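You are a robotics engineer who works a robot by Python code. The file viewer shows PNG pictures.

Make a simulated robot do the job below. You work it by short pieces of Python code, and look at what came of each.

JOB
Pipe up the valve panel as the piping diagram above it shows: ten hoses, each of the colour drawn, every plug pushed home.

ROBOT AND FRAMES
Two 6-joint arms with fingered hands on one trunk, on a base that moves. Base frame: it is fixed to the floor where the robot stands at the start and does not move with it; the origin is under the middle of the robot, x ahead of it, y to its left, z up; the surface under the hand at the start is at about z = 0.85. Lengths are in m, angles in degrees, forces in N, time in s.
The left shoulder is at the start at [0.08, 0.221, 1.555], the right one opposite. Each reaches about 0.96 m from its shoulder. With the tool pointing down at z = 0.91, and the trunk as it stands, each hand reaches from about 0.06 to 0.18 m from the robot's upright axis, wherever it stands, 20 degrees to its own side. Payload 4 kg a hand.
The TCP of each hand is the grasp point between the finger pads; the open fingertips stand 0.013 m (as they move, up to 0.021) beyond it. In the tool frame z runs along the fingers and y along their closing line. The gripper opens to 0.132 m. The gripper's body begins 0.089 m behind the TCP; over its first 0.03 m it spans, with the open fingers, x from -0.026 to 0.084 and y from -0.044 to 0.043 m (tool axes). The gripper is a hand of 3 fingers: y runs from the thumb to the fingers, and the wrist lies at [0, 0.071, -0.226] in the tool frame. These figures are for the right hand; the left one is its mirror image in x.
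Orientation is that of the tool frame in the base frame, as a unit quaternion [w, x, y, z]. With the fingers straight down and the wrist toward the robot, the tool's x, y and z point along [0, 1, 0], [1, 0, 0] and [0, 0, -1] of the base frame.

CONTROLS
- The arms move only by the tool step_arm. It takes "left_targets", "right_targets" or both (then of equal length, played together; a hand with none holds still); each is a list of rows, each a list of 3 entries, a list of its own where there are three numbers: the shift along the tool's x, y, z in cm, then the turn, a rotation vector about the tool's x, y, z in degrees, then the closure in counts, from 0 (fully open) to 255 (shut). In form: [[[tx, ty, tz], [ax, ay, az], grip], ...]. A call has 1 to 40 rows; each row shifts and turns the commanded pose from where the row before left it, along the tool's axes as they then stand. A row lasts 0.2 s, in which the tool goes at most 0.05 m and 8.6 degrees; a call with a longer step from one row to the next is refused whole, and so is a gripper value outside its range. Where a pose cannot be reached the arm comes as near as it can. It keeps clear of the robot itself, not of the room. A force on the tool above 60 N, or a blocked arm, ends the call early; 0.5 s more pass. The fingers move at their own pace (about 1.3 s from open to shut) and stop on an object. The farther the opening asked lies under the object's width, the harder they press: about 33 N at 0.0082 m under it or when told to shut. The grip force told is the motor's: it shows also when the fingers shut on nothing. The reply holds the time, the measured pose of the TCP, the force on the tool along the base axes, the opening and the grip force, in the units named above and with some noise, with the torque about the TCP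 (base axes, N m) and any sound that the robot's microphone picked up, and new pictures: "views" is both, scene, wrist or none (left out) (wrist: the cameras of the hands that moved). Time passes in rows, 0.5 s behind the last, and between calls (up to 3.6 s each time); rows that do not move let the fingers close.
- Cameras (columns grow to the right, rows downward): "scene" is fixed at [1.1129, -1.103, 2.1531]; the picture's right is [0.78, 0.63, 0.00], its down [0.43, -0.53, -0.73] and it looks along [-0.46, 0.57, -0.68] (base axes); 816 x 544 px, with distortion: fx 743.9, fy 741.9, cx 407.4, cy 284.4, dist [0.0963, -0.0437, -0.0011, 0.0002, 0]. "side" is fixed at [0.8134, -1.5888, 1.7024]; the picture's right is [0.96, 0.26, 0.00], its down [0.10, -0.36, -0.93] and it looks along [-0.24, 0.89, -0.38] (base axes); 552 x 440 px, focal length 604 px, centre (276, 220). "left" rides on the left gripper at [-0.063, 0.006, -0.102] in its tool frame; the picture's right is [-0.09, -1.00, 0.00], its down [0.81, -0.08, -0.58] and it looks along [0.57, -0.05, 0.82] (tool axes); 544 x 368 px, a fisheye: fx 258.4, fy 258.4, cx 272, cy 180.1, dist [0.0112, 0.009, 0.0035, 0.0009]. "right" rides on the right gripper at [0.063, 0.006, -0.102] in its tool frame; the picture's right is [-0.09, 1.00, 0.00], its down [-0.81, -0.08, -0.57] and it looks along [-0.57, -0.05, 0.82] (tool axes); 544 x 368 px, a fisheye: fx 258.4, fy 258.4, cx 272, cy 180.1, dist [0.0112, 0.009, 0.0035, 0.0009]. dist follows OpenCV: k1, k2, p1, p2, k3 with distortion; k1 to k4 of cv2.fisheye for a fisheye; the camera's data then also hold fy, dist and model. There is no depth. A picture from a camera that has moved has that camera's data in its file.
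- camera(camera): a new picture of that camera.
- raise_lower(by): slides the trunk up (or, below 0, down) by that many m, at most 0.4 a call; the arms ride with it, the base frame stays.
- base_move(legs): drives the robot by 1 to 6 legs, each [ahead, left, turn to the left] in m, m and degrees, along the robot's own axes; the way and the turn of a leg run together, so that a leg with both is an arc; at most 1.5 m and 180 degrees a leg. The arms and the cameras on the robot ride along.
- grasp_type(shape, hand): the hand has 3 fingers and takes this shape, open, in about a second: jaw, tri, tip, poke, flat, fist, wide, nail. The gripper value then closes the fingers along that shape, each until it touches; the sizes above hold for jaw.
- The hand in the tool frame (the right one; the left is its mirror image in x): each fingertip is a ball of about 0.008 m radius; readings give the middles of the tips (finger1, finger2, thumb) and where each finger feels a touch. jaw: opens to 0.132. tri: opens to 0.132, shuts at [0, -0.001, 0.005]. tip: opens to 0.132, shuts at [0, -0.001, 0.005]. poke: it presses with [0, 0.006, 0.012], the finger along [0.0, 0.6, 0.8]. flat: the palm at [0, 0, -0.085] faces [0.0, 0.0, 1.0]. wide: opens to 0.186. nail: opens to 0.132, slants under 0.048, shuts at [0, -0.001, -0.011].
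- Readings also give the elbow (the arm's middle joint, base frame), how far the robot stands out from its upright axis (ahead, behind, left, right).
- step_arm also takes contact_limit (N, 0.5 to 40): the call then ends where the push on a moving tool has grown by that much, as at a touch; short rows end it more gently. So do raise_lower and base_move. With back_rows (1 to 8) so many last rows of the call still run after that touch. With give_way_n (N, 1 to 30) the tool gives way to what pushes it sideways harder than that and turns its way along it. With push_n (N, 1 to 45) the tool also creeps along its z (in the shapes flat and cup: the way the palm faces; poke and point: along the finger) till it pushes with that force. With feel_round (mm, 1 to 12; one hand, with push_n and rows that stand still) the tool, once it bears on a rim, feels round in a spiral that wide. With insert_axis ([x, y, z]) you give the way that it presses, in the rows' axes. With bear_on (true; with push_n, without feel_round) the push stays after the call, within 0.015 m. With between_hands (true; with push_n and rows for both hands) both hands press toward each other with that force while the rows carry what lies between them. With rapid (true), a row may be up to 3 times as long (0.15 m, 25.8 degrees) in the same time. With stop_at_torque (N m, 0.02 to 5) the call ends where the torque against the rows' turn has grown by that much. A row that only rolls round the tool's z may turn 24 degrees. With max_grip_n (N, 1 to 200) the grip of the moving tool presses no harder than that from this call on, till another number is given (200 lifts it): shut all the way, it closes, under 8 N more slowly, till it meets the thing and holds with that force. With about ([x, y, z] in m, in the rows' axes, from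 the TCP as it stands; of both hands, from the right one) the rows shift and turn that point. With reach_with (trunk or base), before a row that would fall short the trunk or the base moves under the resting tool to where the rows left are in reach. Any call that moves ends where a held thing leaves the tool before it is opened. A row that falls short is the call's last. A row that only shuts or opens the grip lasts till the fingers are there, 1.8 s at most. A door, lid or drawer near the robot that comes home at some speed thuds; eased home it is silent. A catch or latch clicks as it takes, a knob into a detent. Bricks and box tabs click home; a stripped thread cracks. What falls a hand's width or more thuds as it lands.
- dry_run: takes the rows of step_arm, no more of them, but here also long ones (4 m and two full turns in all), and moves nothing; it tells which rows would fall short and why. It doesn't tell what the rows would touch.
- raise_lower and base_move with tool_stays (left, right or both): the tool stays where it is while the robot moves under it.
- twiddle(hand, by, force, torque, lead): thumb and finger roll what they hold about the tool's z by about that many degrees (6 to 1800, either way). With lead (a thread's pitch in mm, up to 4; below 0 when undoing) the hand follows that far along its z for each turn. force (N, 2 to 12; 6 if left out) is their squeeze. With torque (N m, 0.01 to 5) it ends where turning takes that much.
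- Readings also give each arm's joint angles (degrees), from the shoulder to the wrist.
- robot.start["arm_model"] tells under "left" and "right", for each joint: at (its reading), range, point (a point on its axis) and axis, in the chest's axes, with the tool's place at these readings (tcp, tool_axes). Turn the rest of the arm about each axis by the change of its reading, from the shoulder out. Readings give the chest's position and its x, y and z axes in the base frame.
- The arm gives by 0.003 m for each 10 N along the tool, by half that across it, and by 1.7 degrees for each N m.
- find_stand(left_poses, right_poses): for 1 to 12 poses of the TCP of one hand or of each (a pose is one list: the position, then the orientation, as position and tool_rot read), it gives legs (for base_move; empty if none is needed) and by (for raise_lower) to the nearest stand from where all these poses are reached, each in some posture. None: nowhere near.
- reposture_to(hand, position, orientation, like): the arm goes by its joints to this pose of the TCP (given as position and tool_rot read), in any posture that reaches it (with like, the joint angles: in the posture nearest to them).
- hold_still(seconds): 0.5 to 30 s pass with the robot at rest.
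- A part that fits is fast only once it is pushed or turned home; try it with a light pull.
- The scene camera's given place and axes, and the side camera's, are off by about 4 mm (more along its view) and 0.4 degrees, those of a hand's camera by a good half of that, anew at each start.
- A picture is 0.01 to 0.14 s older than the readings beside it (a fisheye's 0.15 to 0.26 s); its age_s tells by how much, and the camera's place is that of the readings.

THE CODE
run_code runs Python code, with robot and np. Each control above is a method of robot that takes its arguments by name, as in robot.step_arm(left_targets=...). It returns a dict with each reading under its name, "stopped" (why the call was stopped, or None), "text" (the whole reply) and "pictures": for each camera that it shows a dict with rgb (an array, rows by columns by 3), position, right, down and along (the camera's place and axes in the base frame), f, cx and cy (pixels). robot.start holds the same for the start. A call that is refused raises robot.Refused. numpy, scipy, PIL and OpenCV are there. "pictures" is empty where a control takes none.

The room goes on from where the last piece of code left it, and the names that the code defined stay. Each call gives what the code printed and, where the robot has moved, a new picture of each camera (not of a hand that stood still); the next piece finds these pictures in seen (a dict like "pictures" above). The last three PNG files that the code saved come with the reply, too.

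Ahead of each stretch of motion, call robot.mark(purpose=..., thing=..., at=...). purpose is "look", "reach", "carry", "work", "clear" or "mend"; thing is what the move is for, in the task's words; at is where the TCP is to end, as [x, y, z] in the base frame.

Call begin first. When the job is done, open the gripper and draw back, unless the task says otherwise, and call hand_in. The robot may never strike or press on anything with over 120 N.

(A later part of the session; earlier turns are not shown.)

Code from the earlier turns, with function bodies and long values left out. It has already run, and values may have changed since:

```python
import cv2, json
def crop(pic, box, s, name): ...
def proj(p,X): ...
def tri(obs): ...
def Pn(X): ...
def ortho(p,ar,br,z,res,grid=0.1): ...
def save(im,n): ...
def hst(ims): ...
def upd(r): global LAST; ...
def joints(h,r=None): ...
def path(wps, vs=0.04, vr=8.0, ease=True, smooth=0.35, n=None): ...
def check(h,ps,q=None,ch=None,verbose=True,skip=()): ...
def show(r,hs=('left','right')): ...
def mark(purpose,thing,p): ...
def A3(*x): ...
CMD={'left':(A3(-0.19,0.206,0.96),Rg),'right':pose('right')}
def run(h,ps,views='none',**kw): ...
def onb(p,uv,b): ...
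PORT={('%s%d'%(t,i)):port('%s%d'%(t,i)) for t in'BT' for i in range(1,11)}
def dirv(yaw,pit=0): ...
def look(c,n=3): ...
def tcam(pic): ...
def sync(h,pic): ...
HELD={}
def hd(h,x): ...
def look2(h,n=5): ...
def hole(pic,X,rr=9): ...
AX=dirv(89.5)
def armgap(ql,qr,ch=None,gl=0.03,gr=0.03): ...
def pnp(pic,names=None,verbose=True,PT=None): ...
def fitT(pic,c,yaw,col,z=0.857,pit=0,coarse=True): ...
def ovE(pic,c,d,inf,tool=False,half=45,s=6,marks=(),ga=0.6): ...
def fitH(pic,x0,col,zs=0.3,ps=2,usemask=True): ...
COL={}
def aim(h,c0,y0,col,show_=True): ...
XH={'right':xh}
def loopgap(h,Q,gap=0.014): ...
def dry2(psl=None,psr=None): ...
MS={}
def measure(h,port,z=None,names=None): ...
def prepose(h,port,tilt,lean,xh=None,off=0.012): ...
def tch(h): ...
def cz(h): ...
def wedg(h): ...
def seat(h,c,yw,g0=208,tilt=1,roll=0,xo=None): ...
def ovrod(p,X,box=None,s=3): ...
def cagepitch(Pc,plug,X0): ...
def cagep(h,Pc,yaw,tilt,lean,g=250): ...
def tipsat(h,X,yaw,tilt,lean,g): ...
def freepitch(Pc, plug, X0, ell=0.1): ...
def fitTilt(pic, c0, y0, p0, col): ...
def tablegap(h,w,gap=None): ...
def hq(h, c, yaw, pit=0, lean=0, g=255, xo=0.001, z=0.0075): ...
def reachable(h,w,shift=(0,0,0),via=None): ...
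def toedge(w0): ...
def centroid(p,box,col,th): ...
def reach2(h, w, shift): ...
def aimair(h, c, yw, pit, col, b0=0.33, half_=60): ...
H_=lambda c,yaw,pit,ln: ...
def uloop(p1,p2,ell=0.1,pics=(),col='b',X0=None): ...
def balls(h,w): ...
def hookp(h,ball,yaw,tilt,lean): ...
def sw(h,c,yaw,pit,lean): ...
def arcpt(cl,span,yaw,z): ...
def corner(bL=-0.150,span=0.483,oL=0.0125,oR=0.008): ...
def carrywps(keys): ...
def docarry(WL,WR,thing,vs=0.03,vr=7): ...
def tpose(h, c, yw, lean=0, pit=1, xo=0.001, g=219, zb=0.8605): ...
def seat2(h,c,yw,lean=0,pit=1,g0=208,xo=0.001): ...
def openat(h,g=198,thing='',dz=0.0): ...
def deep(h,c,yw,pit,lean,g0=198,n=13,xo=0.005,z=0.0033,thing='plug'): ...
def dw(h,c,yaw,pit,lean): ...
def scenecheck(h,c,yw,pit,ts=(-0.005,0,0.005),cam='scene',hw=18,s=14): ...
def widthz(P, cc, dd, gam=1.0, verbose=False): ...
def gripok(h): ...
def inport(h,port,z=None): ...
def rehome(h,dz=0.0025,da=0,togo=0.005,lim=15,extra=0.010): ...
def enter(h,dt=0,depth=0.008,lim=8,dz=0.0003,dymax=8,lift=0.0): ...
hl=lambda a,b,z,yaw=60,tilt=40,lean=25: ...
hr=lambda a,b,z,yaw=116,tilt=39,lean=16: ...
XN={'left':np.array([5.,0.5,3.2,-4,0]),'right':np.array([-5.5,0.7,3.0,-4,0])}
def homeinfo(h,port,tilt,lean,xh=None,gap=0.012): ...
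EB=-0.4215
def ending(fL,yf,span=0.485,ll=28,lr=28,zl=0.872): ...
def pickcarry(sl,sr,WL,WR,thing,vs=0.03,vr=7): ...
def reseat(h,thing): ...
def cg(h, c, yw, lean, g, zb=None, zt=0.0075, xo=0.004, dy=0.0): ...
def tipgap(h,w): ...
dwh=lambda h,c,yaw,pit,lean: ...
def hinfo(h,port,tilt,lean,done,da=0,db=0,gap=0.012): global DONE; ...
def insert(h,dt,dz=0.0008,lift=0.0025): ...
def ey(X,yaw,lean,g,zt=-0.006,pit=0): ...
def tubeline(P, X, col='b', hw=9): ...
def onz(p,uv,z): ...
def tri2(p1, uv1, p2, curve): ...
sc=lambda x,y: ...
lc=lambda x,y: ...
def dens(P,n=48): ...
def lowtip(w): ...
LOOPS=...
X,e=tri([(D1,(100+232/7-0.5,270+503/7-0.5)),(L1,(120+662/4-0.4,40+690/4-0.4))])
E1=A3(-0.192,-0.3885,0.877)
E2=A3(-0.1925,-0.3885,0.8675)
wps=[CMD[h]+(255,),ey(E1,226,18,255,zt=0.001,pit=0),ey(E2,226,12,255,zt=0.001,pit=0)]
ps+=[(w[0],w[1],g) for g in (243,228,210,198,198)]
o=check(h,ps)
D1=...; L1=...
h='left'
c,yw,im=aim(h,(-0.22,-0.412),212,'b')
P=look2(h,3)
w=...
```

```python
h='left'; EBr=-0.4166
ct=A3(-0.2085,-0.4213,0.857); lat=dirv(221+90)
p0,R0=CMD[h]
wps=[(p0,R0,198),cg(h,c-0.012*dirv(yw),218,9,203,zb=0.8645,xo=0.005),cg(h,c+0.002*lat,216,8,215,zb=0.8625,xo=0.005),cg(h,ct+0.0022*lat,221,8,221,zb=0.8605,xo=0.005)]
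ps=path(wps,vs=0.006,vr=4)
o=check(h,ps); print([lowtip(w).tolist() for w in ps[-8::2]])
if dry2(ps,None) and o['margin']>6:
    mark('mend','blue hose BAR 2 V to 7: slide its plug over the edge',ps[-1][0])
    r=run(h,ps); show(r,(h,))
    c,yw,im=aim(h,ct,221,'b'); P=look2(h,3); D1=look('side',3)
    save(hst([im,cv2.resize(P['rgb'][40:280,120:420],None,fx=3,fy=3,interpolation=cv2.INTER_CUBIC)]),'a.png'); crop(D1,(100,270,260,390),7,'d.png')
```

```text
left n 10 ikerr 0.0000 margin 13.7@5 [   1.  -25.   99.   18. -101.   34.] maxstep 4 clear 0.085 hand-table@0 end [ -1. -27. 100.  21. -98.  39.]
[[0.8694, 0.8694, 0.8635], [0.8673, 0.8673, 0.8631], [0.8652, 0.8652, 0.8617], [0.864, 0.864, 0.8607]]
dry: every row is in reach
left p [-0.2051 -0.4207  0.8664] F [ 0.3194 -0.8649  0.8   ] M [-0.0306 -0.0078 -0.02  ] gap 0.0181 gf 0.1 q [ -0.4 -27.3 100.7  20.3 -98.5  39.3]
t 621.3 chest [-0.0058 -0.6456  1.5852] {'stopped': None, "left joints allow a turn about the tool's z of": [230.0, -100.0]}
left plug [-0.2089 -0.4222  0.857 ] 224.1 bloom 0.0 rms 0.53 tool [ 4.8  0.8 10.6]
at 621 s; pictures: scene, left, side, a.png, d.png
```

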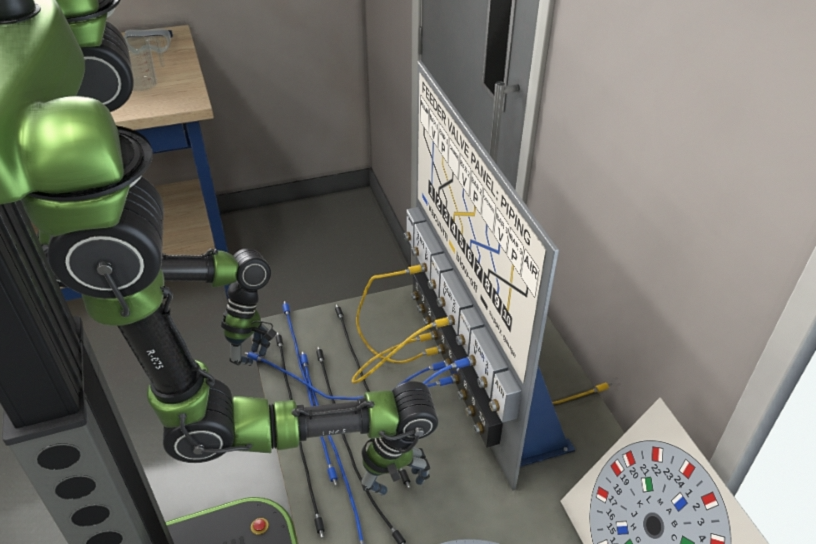

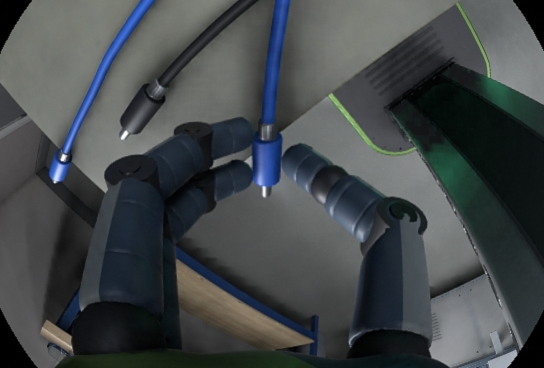

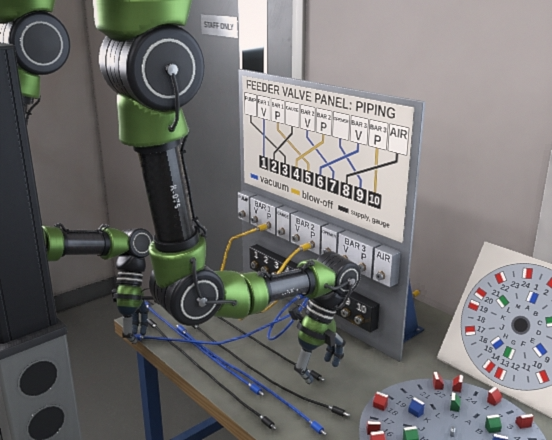

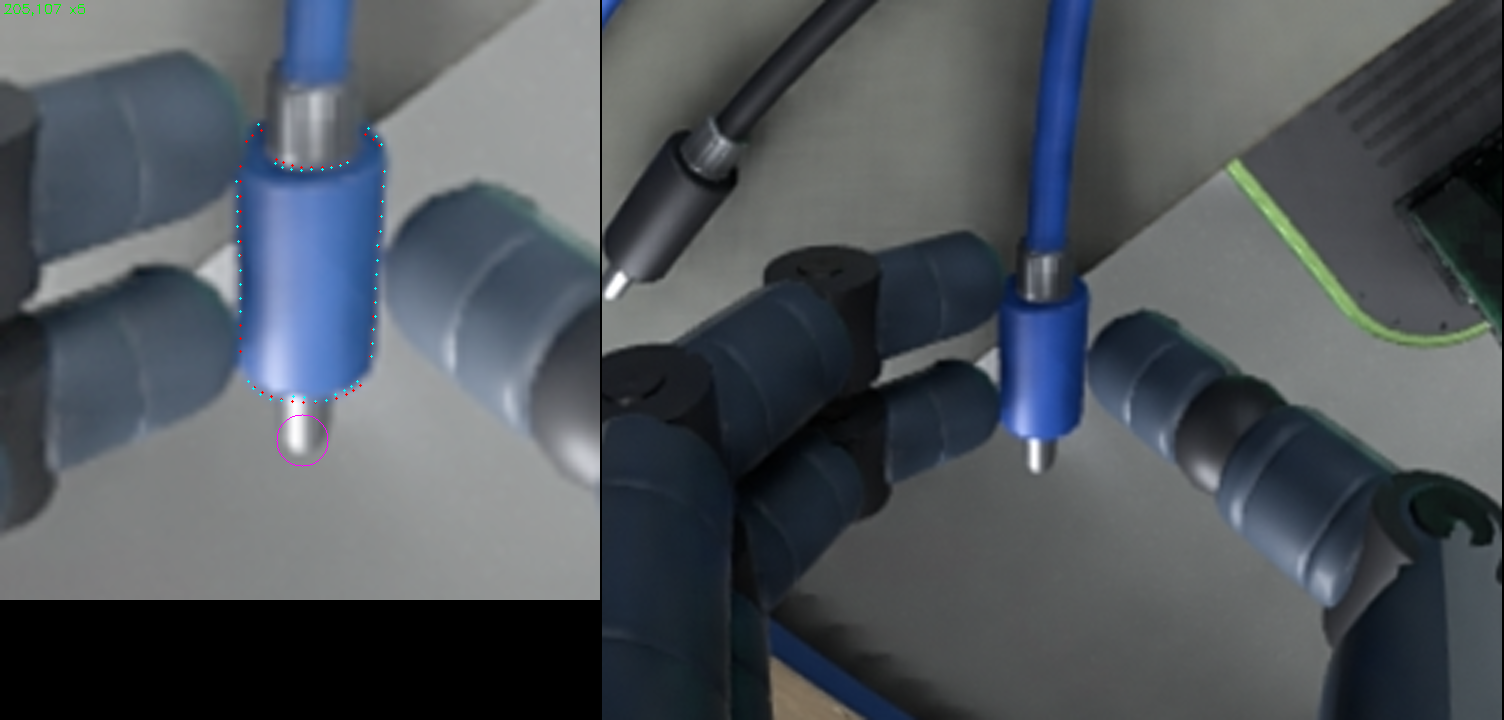

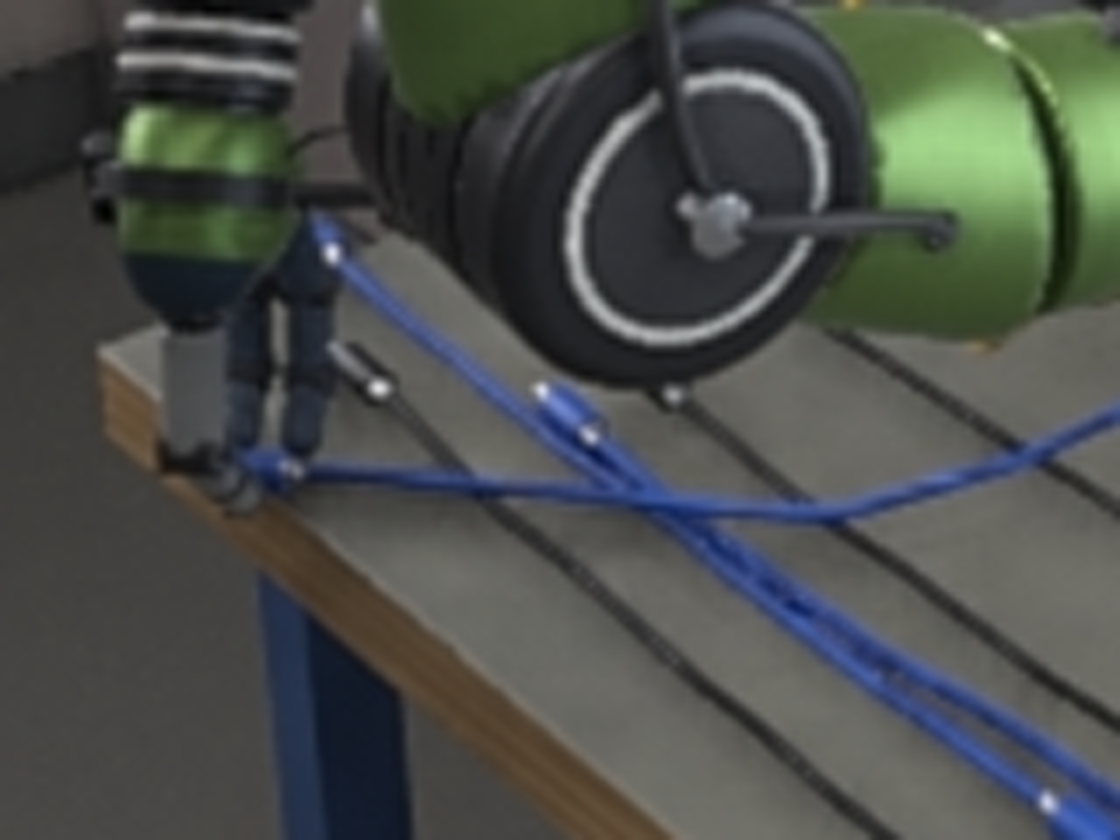

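```python
h='left'; P=look2(h,5); sync(h,P)
c,yw,inf=fitT(P,c,yw,'b',z=0.8562,pit=-5,coarse=False); print(c,yw,inf['bloom'],inf['rms'])
EB0=EB; EB=EBr
w=hq(h,c,yw,-3,28,210,0.005,0.0028); print(tipgap(h,w),tipgap(h,(w[0],w[1],232)))
p0,R0=CMD[h]; wm=hq(h,c,yw,-2,18,206,0.005,0.0065)
ps=path([(p0,R0,212),wm,w],vs=0.004,vr=5,ease=False); print([tipgap(h,x).min() for x in ps]); EB=EB0
ps+=[w,w]
if dry2(ps,None):
    mark('mend','blue hose BAR 2 V to 7: grip its plug deeply at the edge',w[0])
    r=run(h,ps); show(r,(h,)); tch(h)
    P=look2(h,5); c2,yw2,inf=fitT(P,c,yw,'b',z=0.8562,pit=-5,coarse=False); print(c2,yw2,inf['bloom'],inf['rms'],'tool',np.round(P['tcp'][1].T@(c2-P['tcp'][0])*1000,1))
    save(ovE(P,c2,dirv(yw2,-5),inf,half=60,s=6),'a.png')
```

```text
[-0.209  -0.4221  0.8562] 223.91603306404295 0.39 0.35
[13.3 14.6 12.9] [10.7 11.9  9.4]
[np.float64(14.6), np.float64(14.2), np.float64(13.9), np.float64(13.6), np.float64(12.9)]
dry: every row is in reach
left p [-0.2053 -0.4183  0.859 ] F [ 0.8238 -0.5398  0.3   ] M [-0.0138  0.003   0.01  ] gap 0.0233 gf 0.1 q [-22.1 -34.9 102.8  13.  -70.6  60.3]
t 623.1 chest [-0.0061 -0.6458  1.5852] {'stopped': None, 'left_mean force': [0.06, 0.38, 0.02], 'right_mean force': [-0.01, 0.52, 0.02], "left joints allow a turn about the tool's z of": [270.0, -60.0]}
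left gap 23.3 gf 0.1 tips [[19.5, 4.3], [19.2, 4.6], [-21.7, 4.9]] d [None, None, None]  
[-0.2087 -0.4202  0.8562] 221.82389266277443 0.86 0.35 tool [4.6 0.1 4.2]
at 623 s; pictures: scene, left, side, a.png
```

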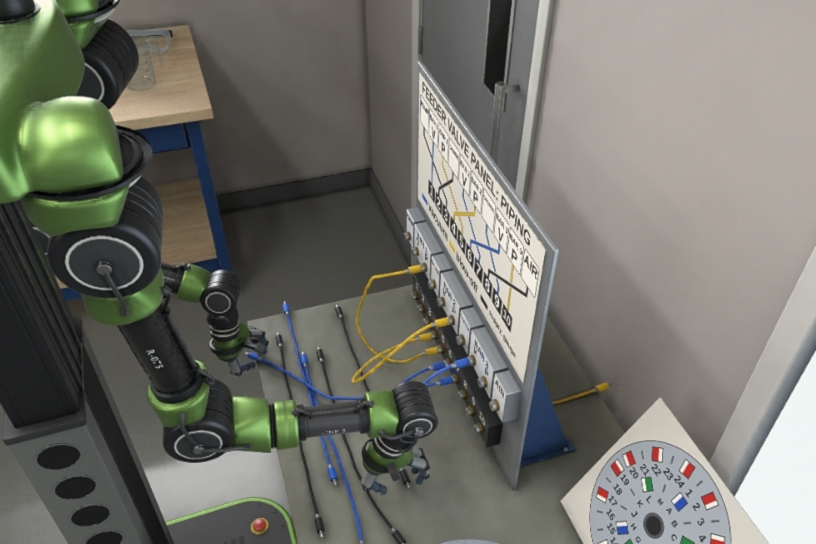

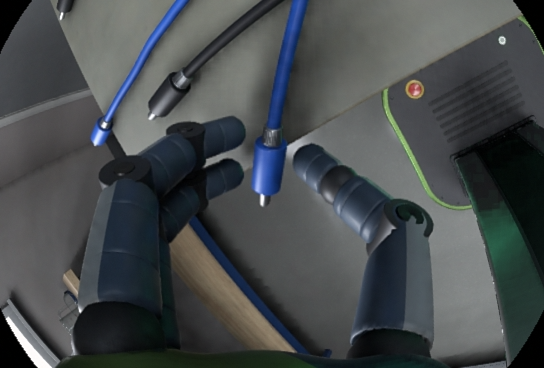

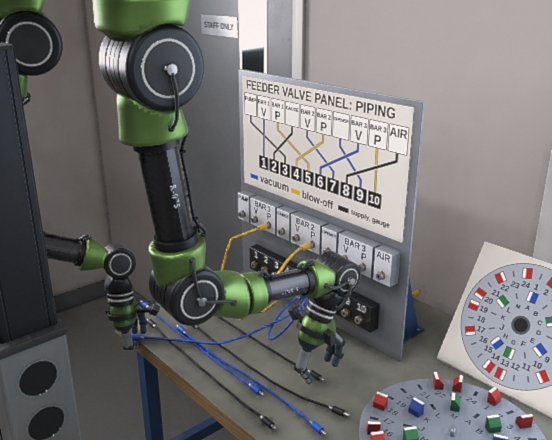

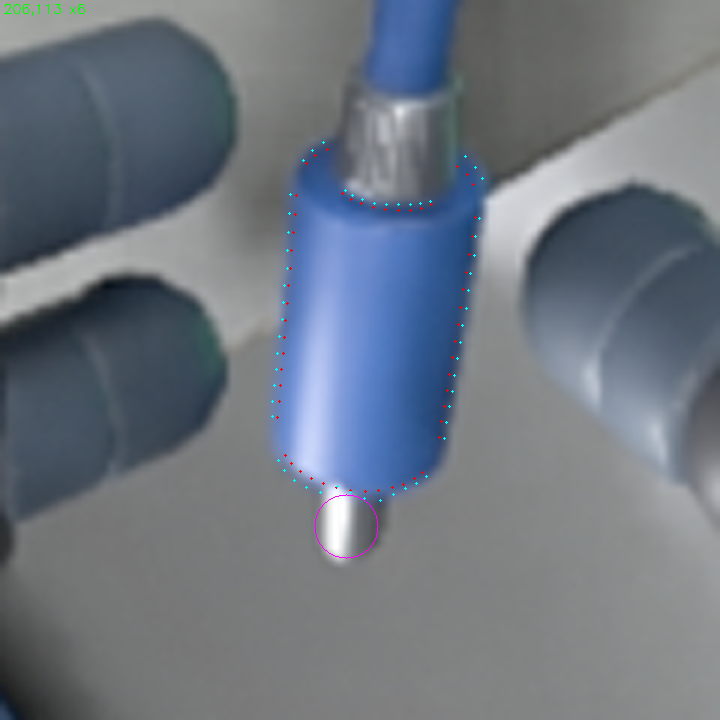

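```python
h='left'; w=CMD[h]
r=run(h,[(w[0],w[1],g) for g in (216,228,255,255)],max_grip_n=13); show(r,(h,)); tch(h); print('cz',cz(h),'wedge',wedg(h))
P=look2(h,5); print(XH,XN)
x0=np.array([5,-1,cz(h) if cz(h)<20 else 3,0,0.]); xh,inf=fitH(P,x0,'b',ps=5); print(np.round(xh,1),inf['bloom'],inf['rms']); save(ovE(P,*hd(h,xh),inf,True,half=60,s=6),'a.png')
```

```text
left p [-0.2051 -0.4181  0.8588] F [0.4203 0.2709 0.8   ] M [ 0.0054 -0.0084 -0.02  ] gap 0.0159 gf 13.1 q [-21.9 -34.9 102.8  13.1 -70.5  60.2]
t 624.5 chest [-0.006  -0.6458  1.5852] {'stopped': None, 'left_mean force': [-0.02, -0.18, 0.0], 'left_touch': [[-0.0104, 0.0084, 0.0019], [0.0126, 0.008, 0.0014], [0.0001, -0.0078, 0.002]], 'right_mean force': [-0.03, -0.06, 0.14], "left joints allow a turn about the tool's z of": [270.0, -60.0]}
left gap 15.9 gf 13.1 tips [[12.9, 4.0], [13.5, 4.3], [-14.1, 2.6]] d [[1.1, -4.5, -2.1], [1.5, -5.5, -2.9], [-0.5, 6.3, -0.6]]  
cz 1.825 wedge -15.92475408001129
{'right': array([ -5.1894,   0.1337,   2.2214, -10.5004,   2.2916]), 'left': array([ 4.5581,  0.5441,  4.9041, -1.8309, -2.7594])} {'left': array([ 5. ,  0.5,  3.2, -4. ,  0. ]), 'right': array([-5.5,  0.7,  3. , -4. ,  0. ])}
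[4.4 0.8 1.7 0.3 2.1] 0.59 0.52
at 625 s; pictures: scene, left, side, a.png
```

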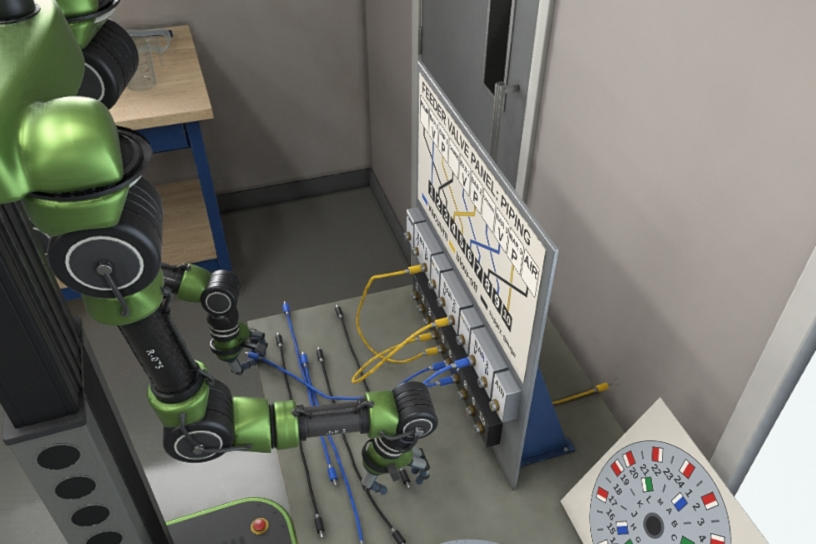

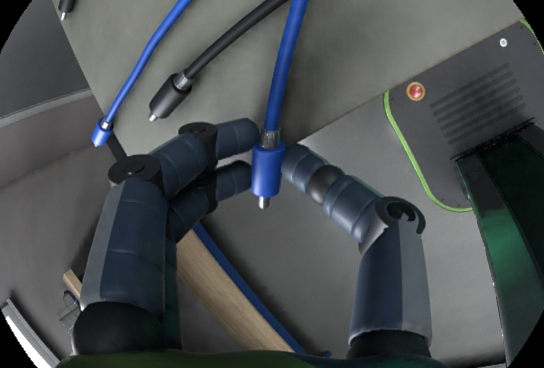

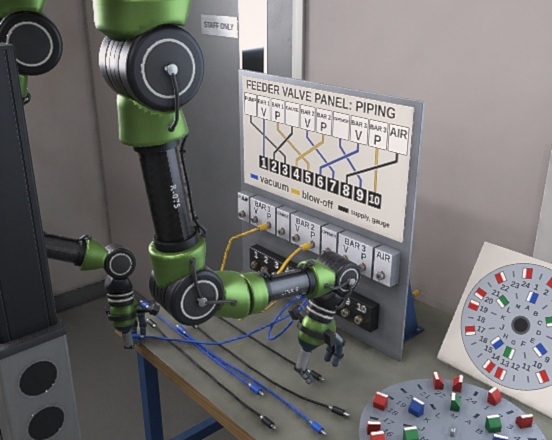

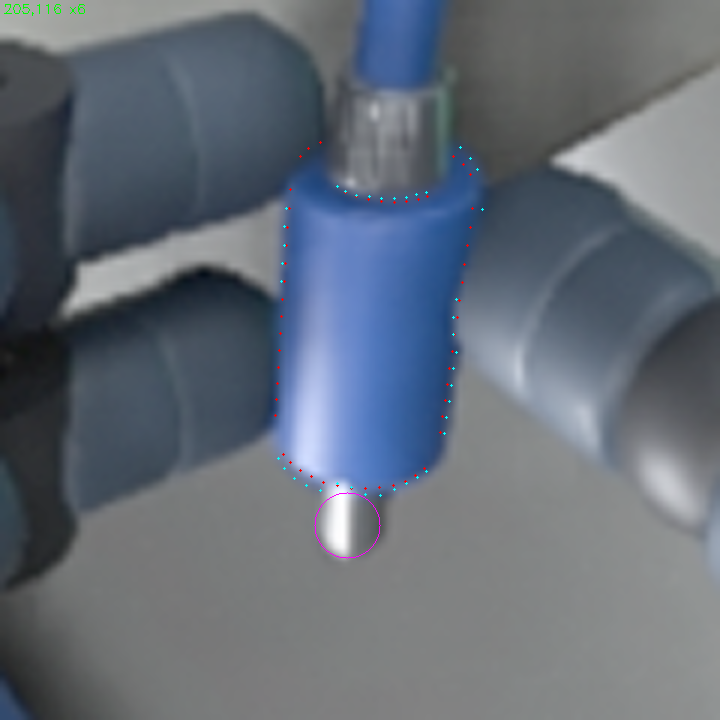

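```python
for i in range(2):
    upd(robot.hold_still(seconds=0.5)); tch('left'); print(cz('left'),wedg('left'))
```

```text
left gap 16.1 gf 12.9 tips [[12.9, 4.0], [13.5, 4.3], [-14.1, 2.6]] d [[2.2, -5.8, -1.5], [0.8, -5.5, -2.2], [-0.6, 7.0, -0.7]]  
2.1 -11.930690631975915
left gap 16.1 gf 12.8 tips [[12.9, 4.0], [13.5, 4.3], [-14.1, 2.6]] d [[2.0, -5.2, -2.0], [0.1, -5.4, -2.2], [-1.4, 7.3, -0.5]]  
2.0749999999999997 -12.760088643909757
at 626 s; pictures: scene, side
```

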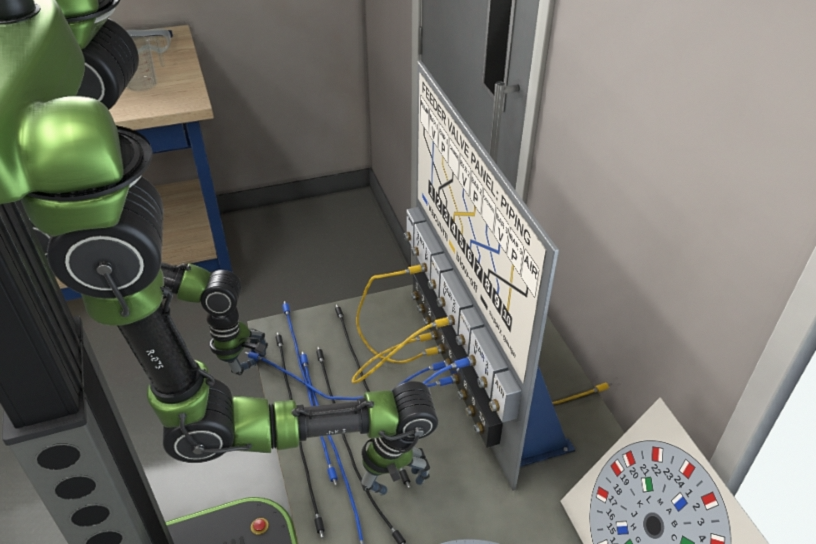

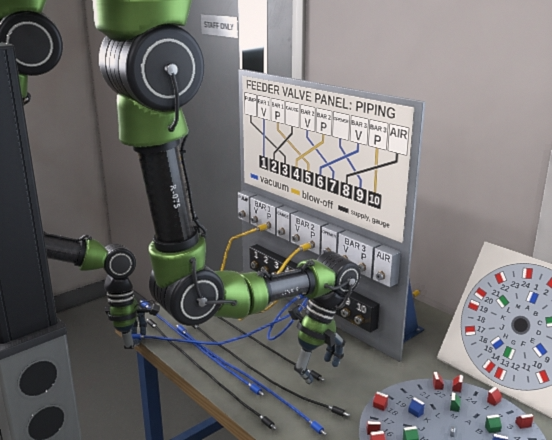

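```python
h='left'; XH[h]=np.array([4.5,0.8,2.0,0.3,1.5]); HELD[h]=hd(h,XH[h])
wp=prepose('left','T5',0,17)
wps=[CMD[h]+(255,),dw(h,(-0.198,-0.412,0.885),218,0,29),dw(h,(-0.17,-0.375,0.955),180,5,33),dw(h,(-0.135,-0.33,1.025),140,10,36),dw(h,(-0.10,-0.285,1.068),112,10,35),dw(h,(-0.048,-0.19,1.085),96,10,30),prepose('left','T5',4,22,off=0.05),wp]
ps=path(wps,vs=0.024,vr=6.5)
o=check(h,ps); print(loopgap(h,o['Q']),min(armgap(q,joints('right')) for q in o['Q']))
if dry2(ps,None) and o['margin']>4 and len(ps)<=40:
    mark('carry','blue hose, plug to BAR 2 V',ps[-1][0])
    r=run(h,ps); show(r,(h,)); tch(h); print(cz(h),wedg(h))
```

```text
left n 30 ikerr 0.0000 margin 2.2@28 [ -23.   22.   84.  -22. -113.  -76.] maxstep 9 clear 0.023 tip-T5@29 end [ -23.   24.   82.  -23. -113.  -76.]
(0.029, 'finger', 'h6', 28, array([ 0.023, -0.078,  1.074])) (np.float64(0.191), 'tip', 'cam')
dry: every row is in reach
at 626 s; pictures: scene, side
```

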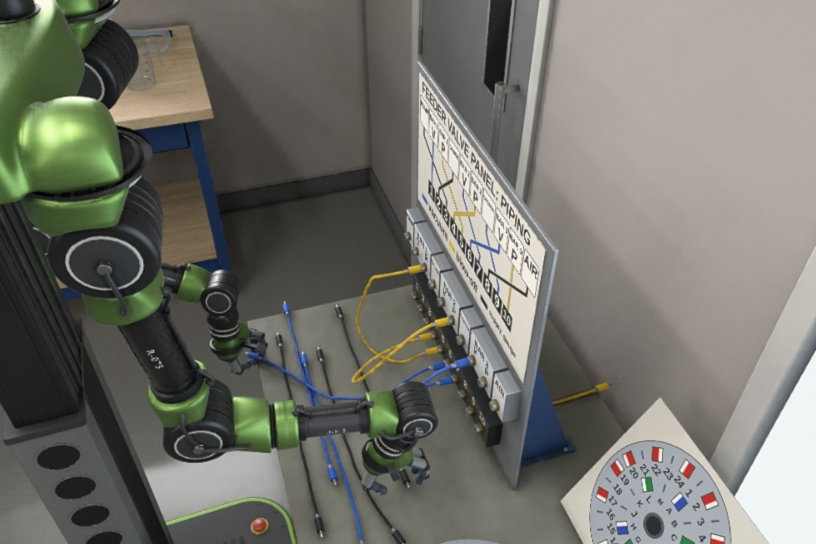

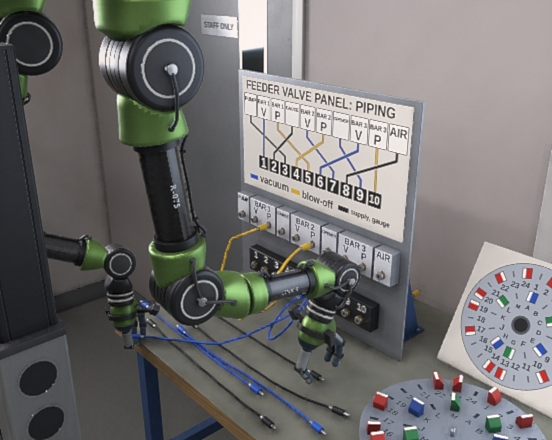

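```python
for ln in (17,22,26,30,34):
    print(ln,homeinfo('left','T5',0,ln,XH['left']),homeinfo('left','T5',0,ln,XH['left'],0.026)[1:])
```

```text
17 (4, (0.0019, 'wrist', 'panel'), (0.03, 'finger', 'h6')) ((0.0019, 'wrist', 'panel'), (0.025, 'finger', 'h6'))
22 (6, (0.0018, 'wrist', 'panel'), (0.031, 'finger', 'h6')) ((0.0018, 'wrist', 'panel'), (0.026, 'finger', 'h6'))
26 (7, (0.0018, 'wrist', 'panel'), (0.032, 'finger', 'h6')) ((0.0018, 'wrist', 'panel'), (0.028, 'finger', 'h6'))
30 (8, (0.0019, 'wrist', 'panel'), (0.033, 'finger', 'h6')) ((0.0019, 'wrist', 'panel'), (0.028, 'tip', 'h6'))
34 (9, (0.0009, 'hand', 'topblk'), (0.034, 'tip', 'h6')) ((0.0009, 'hand', 'topblk'), (0.029, 'tip', 'h6'))
at 626 s; pictures: none, as the robot has not moved
```

```python
h='left'
wp=prepose('left','T5',1,24)
wps=[CMD[h]+(255,),dw(h,(-0.198,-0.412,0.885),218,0,29),dw(h,(-0.17,-0.375,0.955),180,5,33),dw(h,(-0.135,-0.33,1.025),140,10,36),dw(h,(-0.10,-0.285,1.068),112,10,35),dw(h,(-0.048,-0.19,1.085),96,10,32),prepose('left','T5',5,27,off=0.05),wp]
ps=path(wps,vs=0.024,vr=6.5)
o=check(h,ps)
if dry2(ps,None) and o['margin']>3.5 and len(ps)<=40:
    mark('carry','blue hose, plug to BAR 2 V',ps[-1][0])
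    r=run(h,ps); show(r,(h,)); tch(h); print(cz(h),wedg(h))
```

```text
left n 30 ikerr 0.0000 margin 4.7@28 [ -20.   20.   87.  -16. -110.  -75.] maxstep 9 clear 0.023 tip-T5@29 end [ -20.   22.   85.  -16. -110.  -76.]
dry: every row is in reach
left p [-0.0345 -0.0844  1.0774] F [ 0.198   0.2466 -0.3   ] M [ 0.0006  0.0361 -0.02  ] gap 0.0144 gf 9.0 q [ -19.7   20.7   86.7  -16.3 -110.8  -76.2]
t 632.1 chest [-0.005  -0.6444  1.5853] {'stopped': None, 'left_touch': [[-0.009, 0.0069, 0.0022], [0.011, 0.0069, 0.0022], [0.0005, -0.0078, 0.0017]], "left joints allow a turn about the tool's z of": [100.0, 0.0]}
left gap 14.4 gf 9.0 tips [[12.0, 3.9], [13.5, 4.3], [-14.1, 3.0]] d [[2.7, -5.1, -1.7], [-0.1, -6.6, -2.1], [1.2, 6.3, -1.3]]  
1.95 -14.850914587474533
at 632 s; pictures: scene, left, side
```

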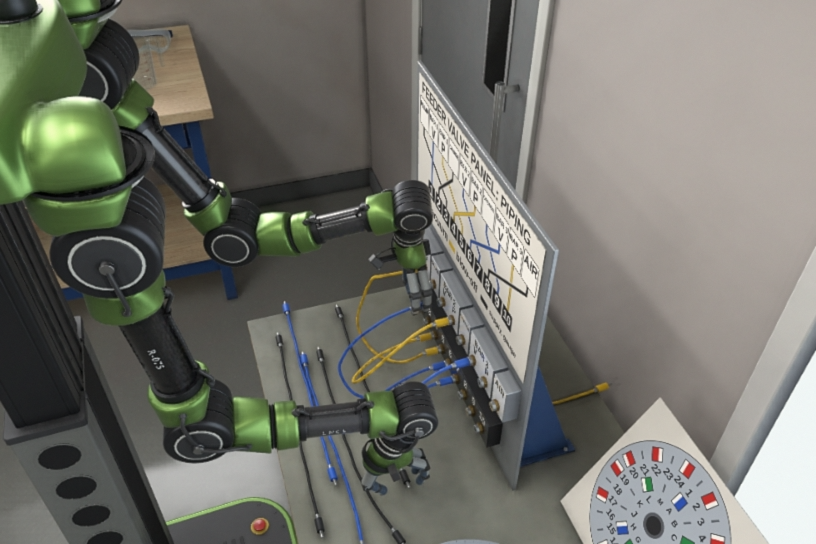

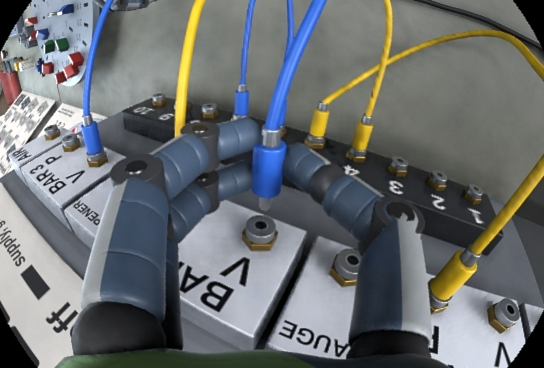

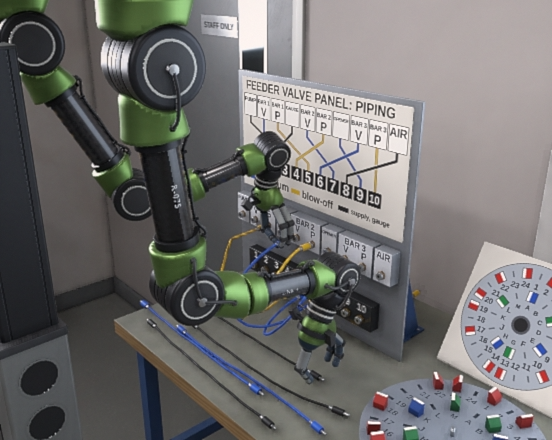

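```python
e=measure('left','T5',z=1.9)
```

```text
pnp [ 0.7 -0.6 -3.3] [-0.09  0.12  0.2 ] sd [0.5 0.4 0.4] {'B1': (0.0, 0.0), 'B2': (0.2, 0.0), 'B3': (0.4, 0.1), 'T2': (-0.1, -0.4), 'T4': (0.0, -0.0), 'T5': (-0.3, 0.1)}
held [ 3.8  0.2  1.8 -0.3  5.2] bloom 1.86 rms 0.31 hole [-0.1  0.  -0.2] tip-hole [  0.  -14.1  -2.1] yaw 88.5 pitch -4.1 tilt 0.8
at 632 s; pictures: a.png
```

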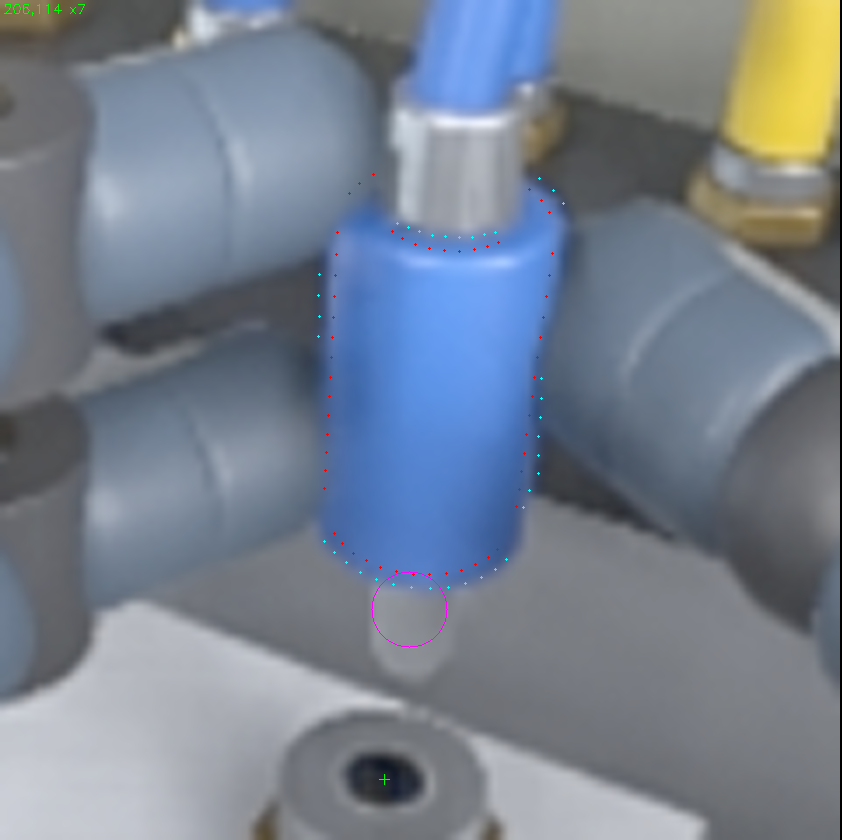

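```python
def pinfix(h,P,uv_end,xh,col):
    # choose the pitch for which the modelled pin ends where the picture shows it
    cam=tcam(P); best_=None
    for pt in np.arange(-12,12.1,1.5):
        x0=np.array(xh,float); x0[4]=pt; x,inf=fitH(P,x0,col,zs=0.05,ps=0.05); cc,dd=hd(h,x); S_=cc+0.023*dd; q=proj(cam,S_); rr=cam['f']*0.003/np.linalg.norm(S_-cam['position'])
        e=abs(q[1]+rr-uv_end[1])
        if best_ is None or e<best_[0]: best_=(e,x,inf,q[0]-uv_end[0])
    return best_
def measure2(h,port,xh,names=None):
    P=look2(h); sync(h,P); Pp=pnp(P,names); pp_,Rp_=Pp['tcp']; xh,inf=fitH(P,xh,COL[h],zs=0.05,ps=0.05); XH[h]=xh; cc,dd=HELD[h]=hd(h,xh); tipt=cc+0.026*dd
    Hh=onb(Pp,hole(Pp,PORT[port])[0],PORT[port][1]); e=pp_+Rp_@tipt-Hh; d=Rp_@dd
    print('held',np.round(xh,1),'bloom',inf['bloom'],'rms',inf['rms'],'tip-hole',np.round(e*1000,1),'yaw %.1f pitch %.1f'%(np.degrees(np.arctan2(d[1],d[0])),np.degrees(np.arcsin(d[2]))),'tilt %.1f'%np.degrees(np.arcsin(Rp_[1,2])))
    MS[h]=dict(e=e,tipt=tipt,dd=dd,yaw=np.degrees(np.arctan2(d[1],d[0])),tcp=P['tcp'],port=port)
    save(hst([ovE(Pp,pp_+Rp_@cc,d,inf,half=60,s=7,marks=[Hh])]),'a.png'); return e
P=look2('left'); b_=pinfix('left',P,(264.2,210.5),np.array([4.0,0.2,1.9,-0.3,0]),'b'); print(b_[0],np.round(b_[1],1),b_[2]['rms'],b_[3])
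e=measure2('left','T5',b_[1])
```

```text
0.19763578713602215 [ 4.3  0.1  1.9 -0.6 -1.5] 0.57 0.16160967430920437
pnp [ 0.7 -0.6 -3.3] [-0.09  0.12  0.2 ] sd [0.5 0.4 0.4] {'B1': (0.0, 0.1), 'B2': (0.2, 0.0), 'B3': (0.4, 0.1), 'T2': (-0.1, -0.4), 'T4': (0.0, -0.0), 'T5': (-0.3, 0.1)}
held [ 4.3  0.1  1.9 -0.6 -1.5] bloom 0.46 rms 0.57 tip-hole [ -1.4 -13.5   0.5] yaw 91.4 pitch 1.9 tilt 0.8
at 632 s; pictures: a.png
```

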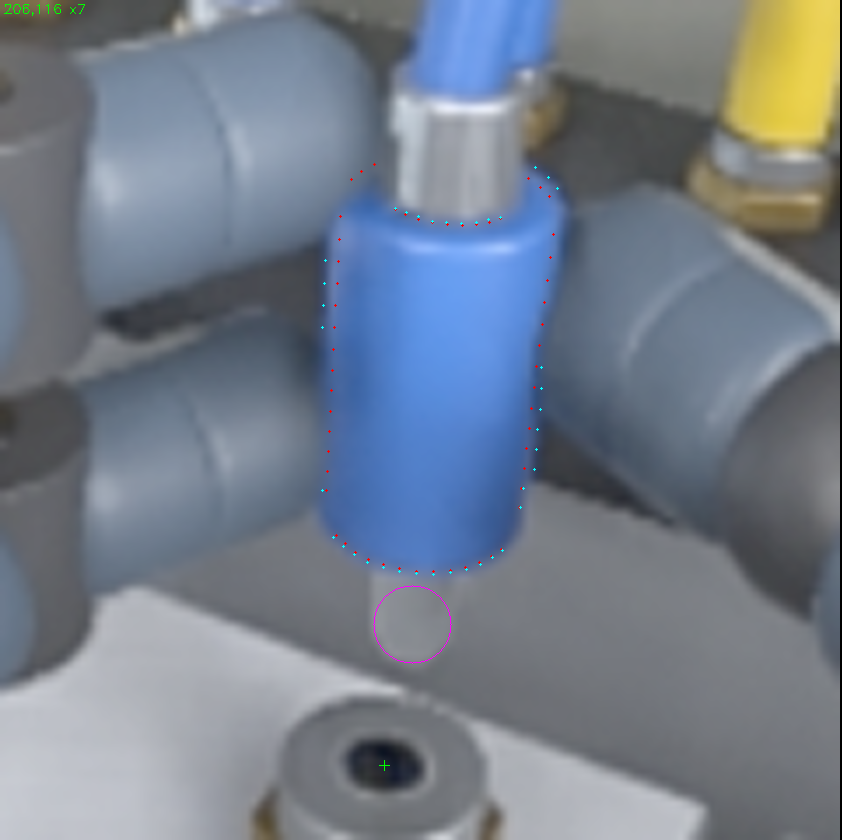

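```python
r=insert('left',0,dz=0.0005,lift=0.0022); print(cz('left'),wedg('left'))
```

```text
enter: depth 5.8 F [ 0.1 -4.7 -2.6] M [-0.05 -0.01 -0.01]  None
left gap 12.9 gf 18.6 tips [[12.0, 3.9], [12.4, 5.3], [-13.1, 2.9]] d [[3.5, -5.1, -0.7], [-1.0, -5.2, -2.8], [0.0, 6.1, -2.3]]  
home: depth 14.4 F [-0.5 -6.1 -0.6] M [ 0.02 -0.03 -0.06] stopped HEARD snap
left gap 0.0112 gf 19.7 touch [[-0.0115, 0.0047, 0.0018], [0.0133, 0.0074, 0.0028], [0.0002, -0.0058, -0.0007]] [-24, -27, -28]
['T3', 'B5', 'B6', 'T8', 'B4', 'T6', 'B7', 'T5']
0.7999999999999999 -26.722283048868277
at 637 s; pictures: scene, left, side
```

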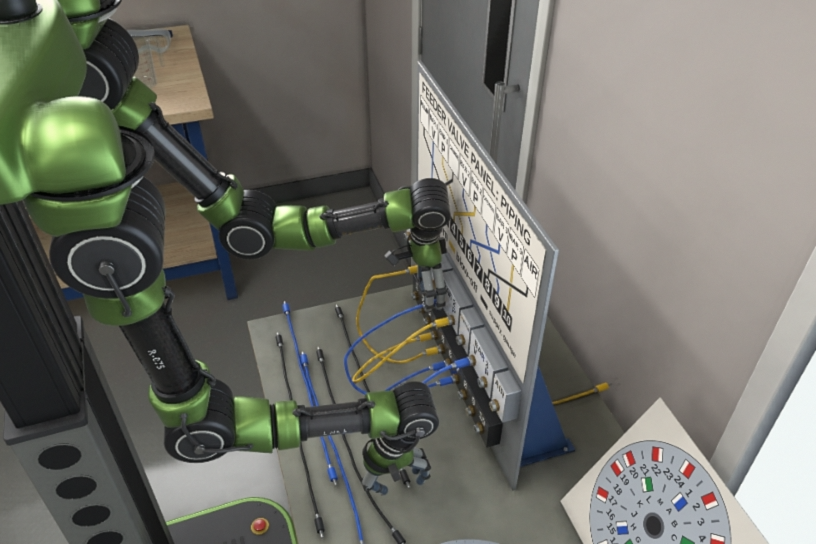

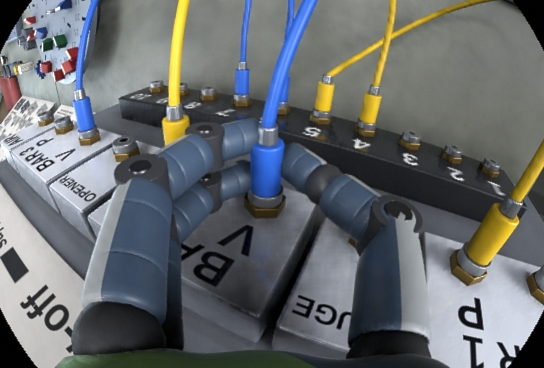

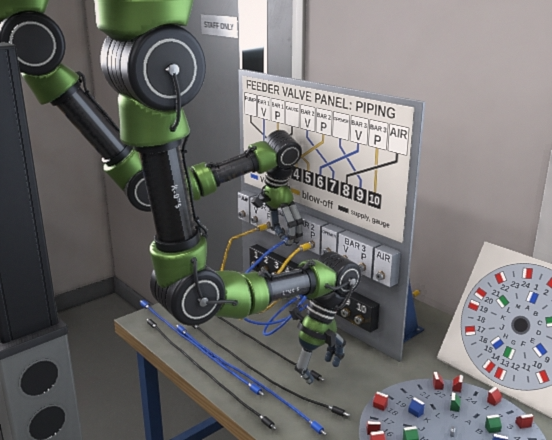

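```python
S1=look('scene',4); D1=look('side',4)
X0=np.array([PORT['B7']-0.036*AX,[0.06,-0.17,0.91],[0.02,-0.245,0.92],[-0.025,-0.22,1.01],PORT['T5']-0.036*AX])
LOOPS['h5']=dens(uloop('B7','T5',pics=[S1,D1],col='b',X0=X0),48); print(np.round(LOOPS['h5'][::5],3))
LOOPS['h3']=dens([[-0.145,-0.075,1.074],[-0.168,-0.135,1.052],[-0.172,-0.17,0.99],[-0.16,-0.195,0.93],[-0.135,-0.19,0.89],[-0.105,-0.168,0.872],[-0.075,-0.135,0.875],[-0.05,-0.105,0.9],[-0.027,-0.078,0.933]],60)
save(hst([ovrod(S1,np.vstack([LOOPS[k][::2] for k in LOOPS]),s=5),ovrod(D1,np.vstack([LOOPS[k][::2] for k in LOOPS]),s=4)]),'o.png')
save(ortho(S1,(-0.42,0.45),(-0.47,0.0),0.856,0.0006),'t.png')
```

```text
[[ 0.06  -0.079  0.933]
 [ 0.07  -0.124  0.927]
 [ 0.07  -0.168  0.916]
 [ 0.046 -0.208  0.914]
 [ 0.018 -0.24   0.933]
 [-0.003 -0.242  0.973]
 [-0.02  -0.217  1.008]
 [-0.034 -0.182  1.036]
 [-0.037 -0.141  1.057]
 [-0.034 -0.096  1.072]]
at 637 s; pictures: o.png, t.png
```

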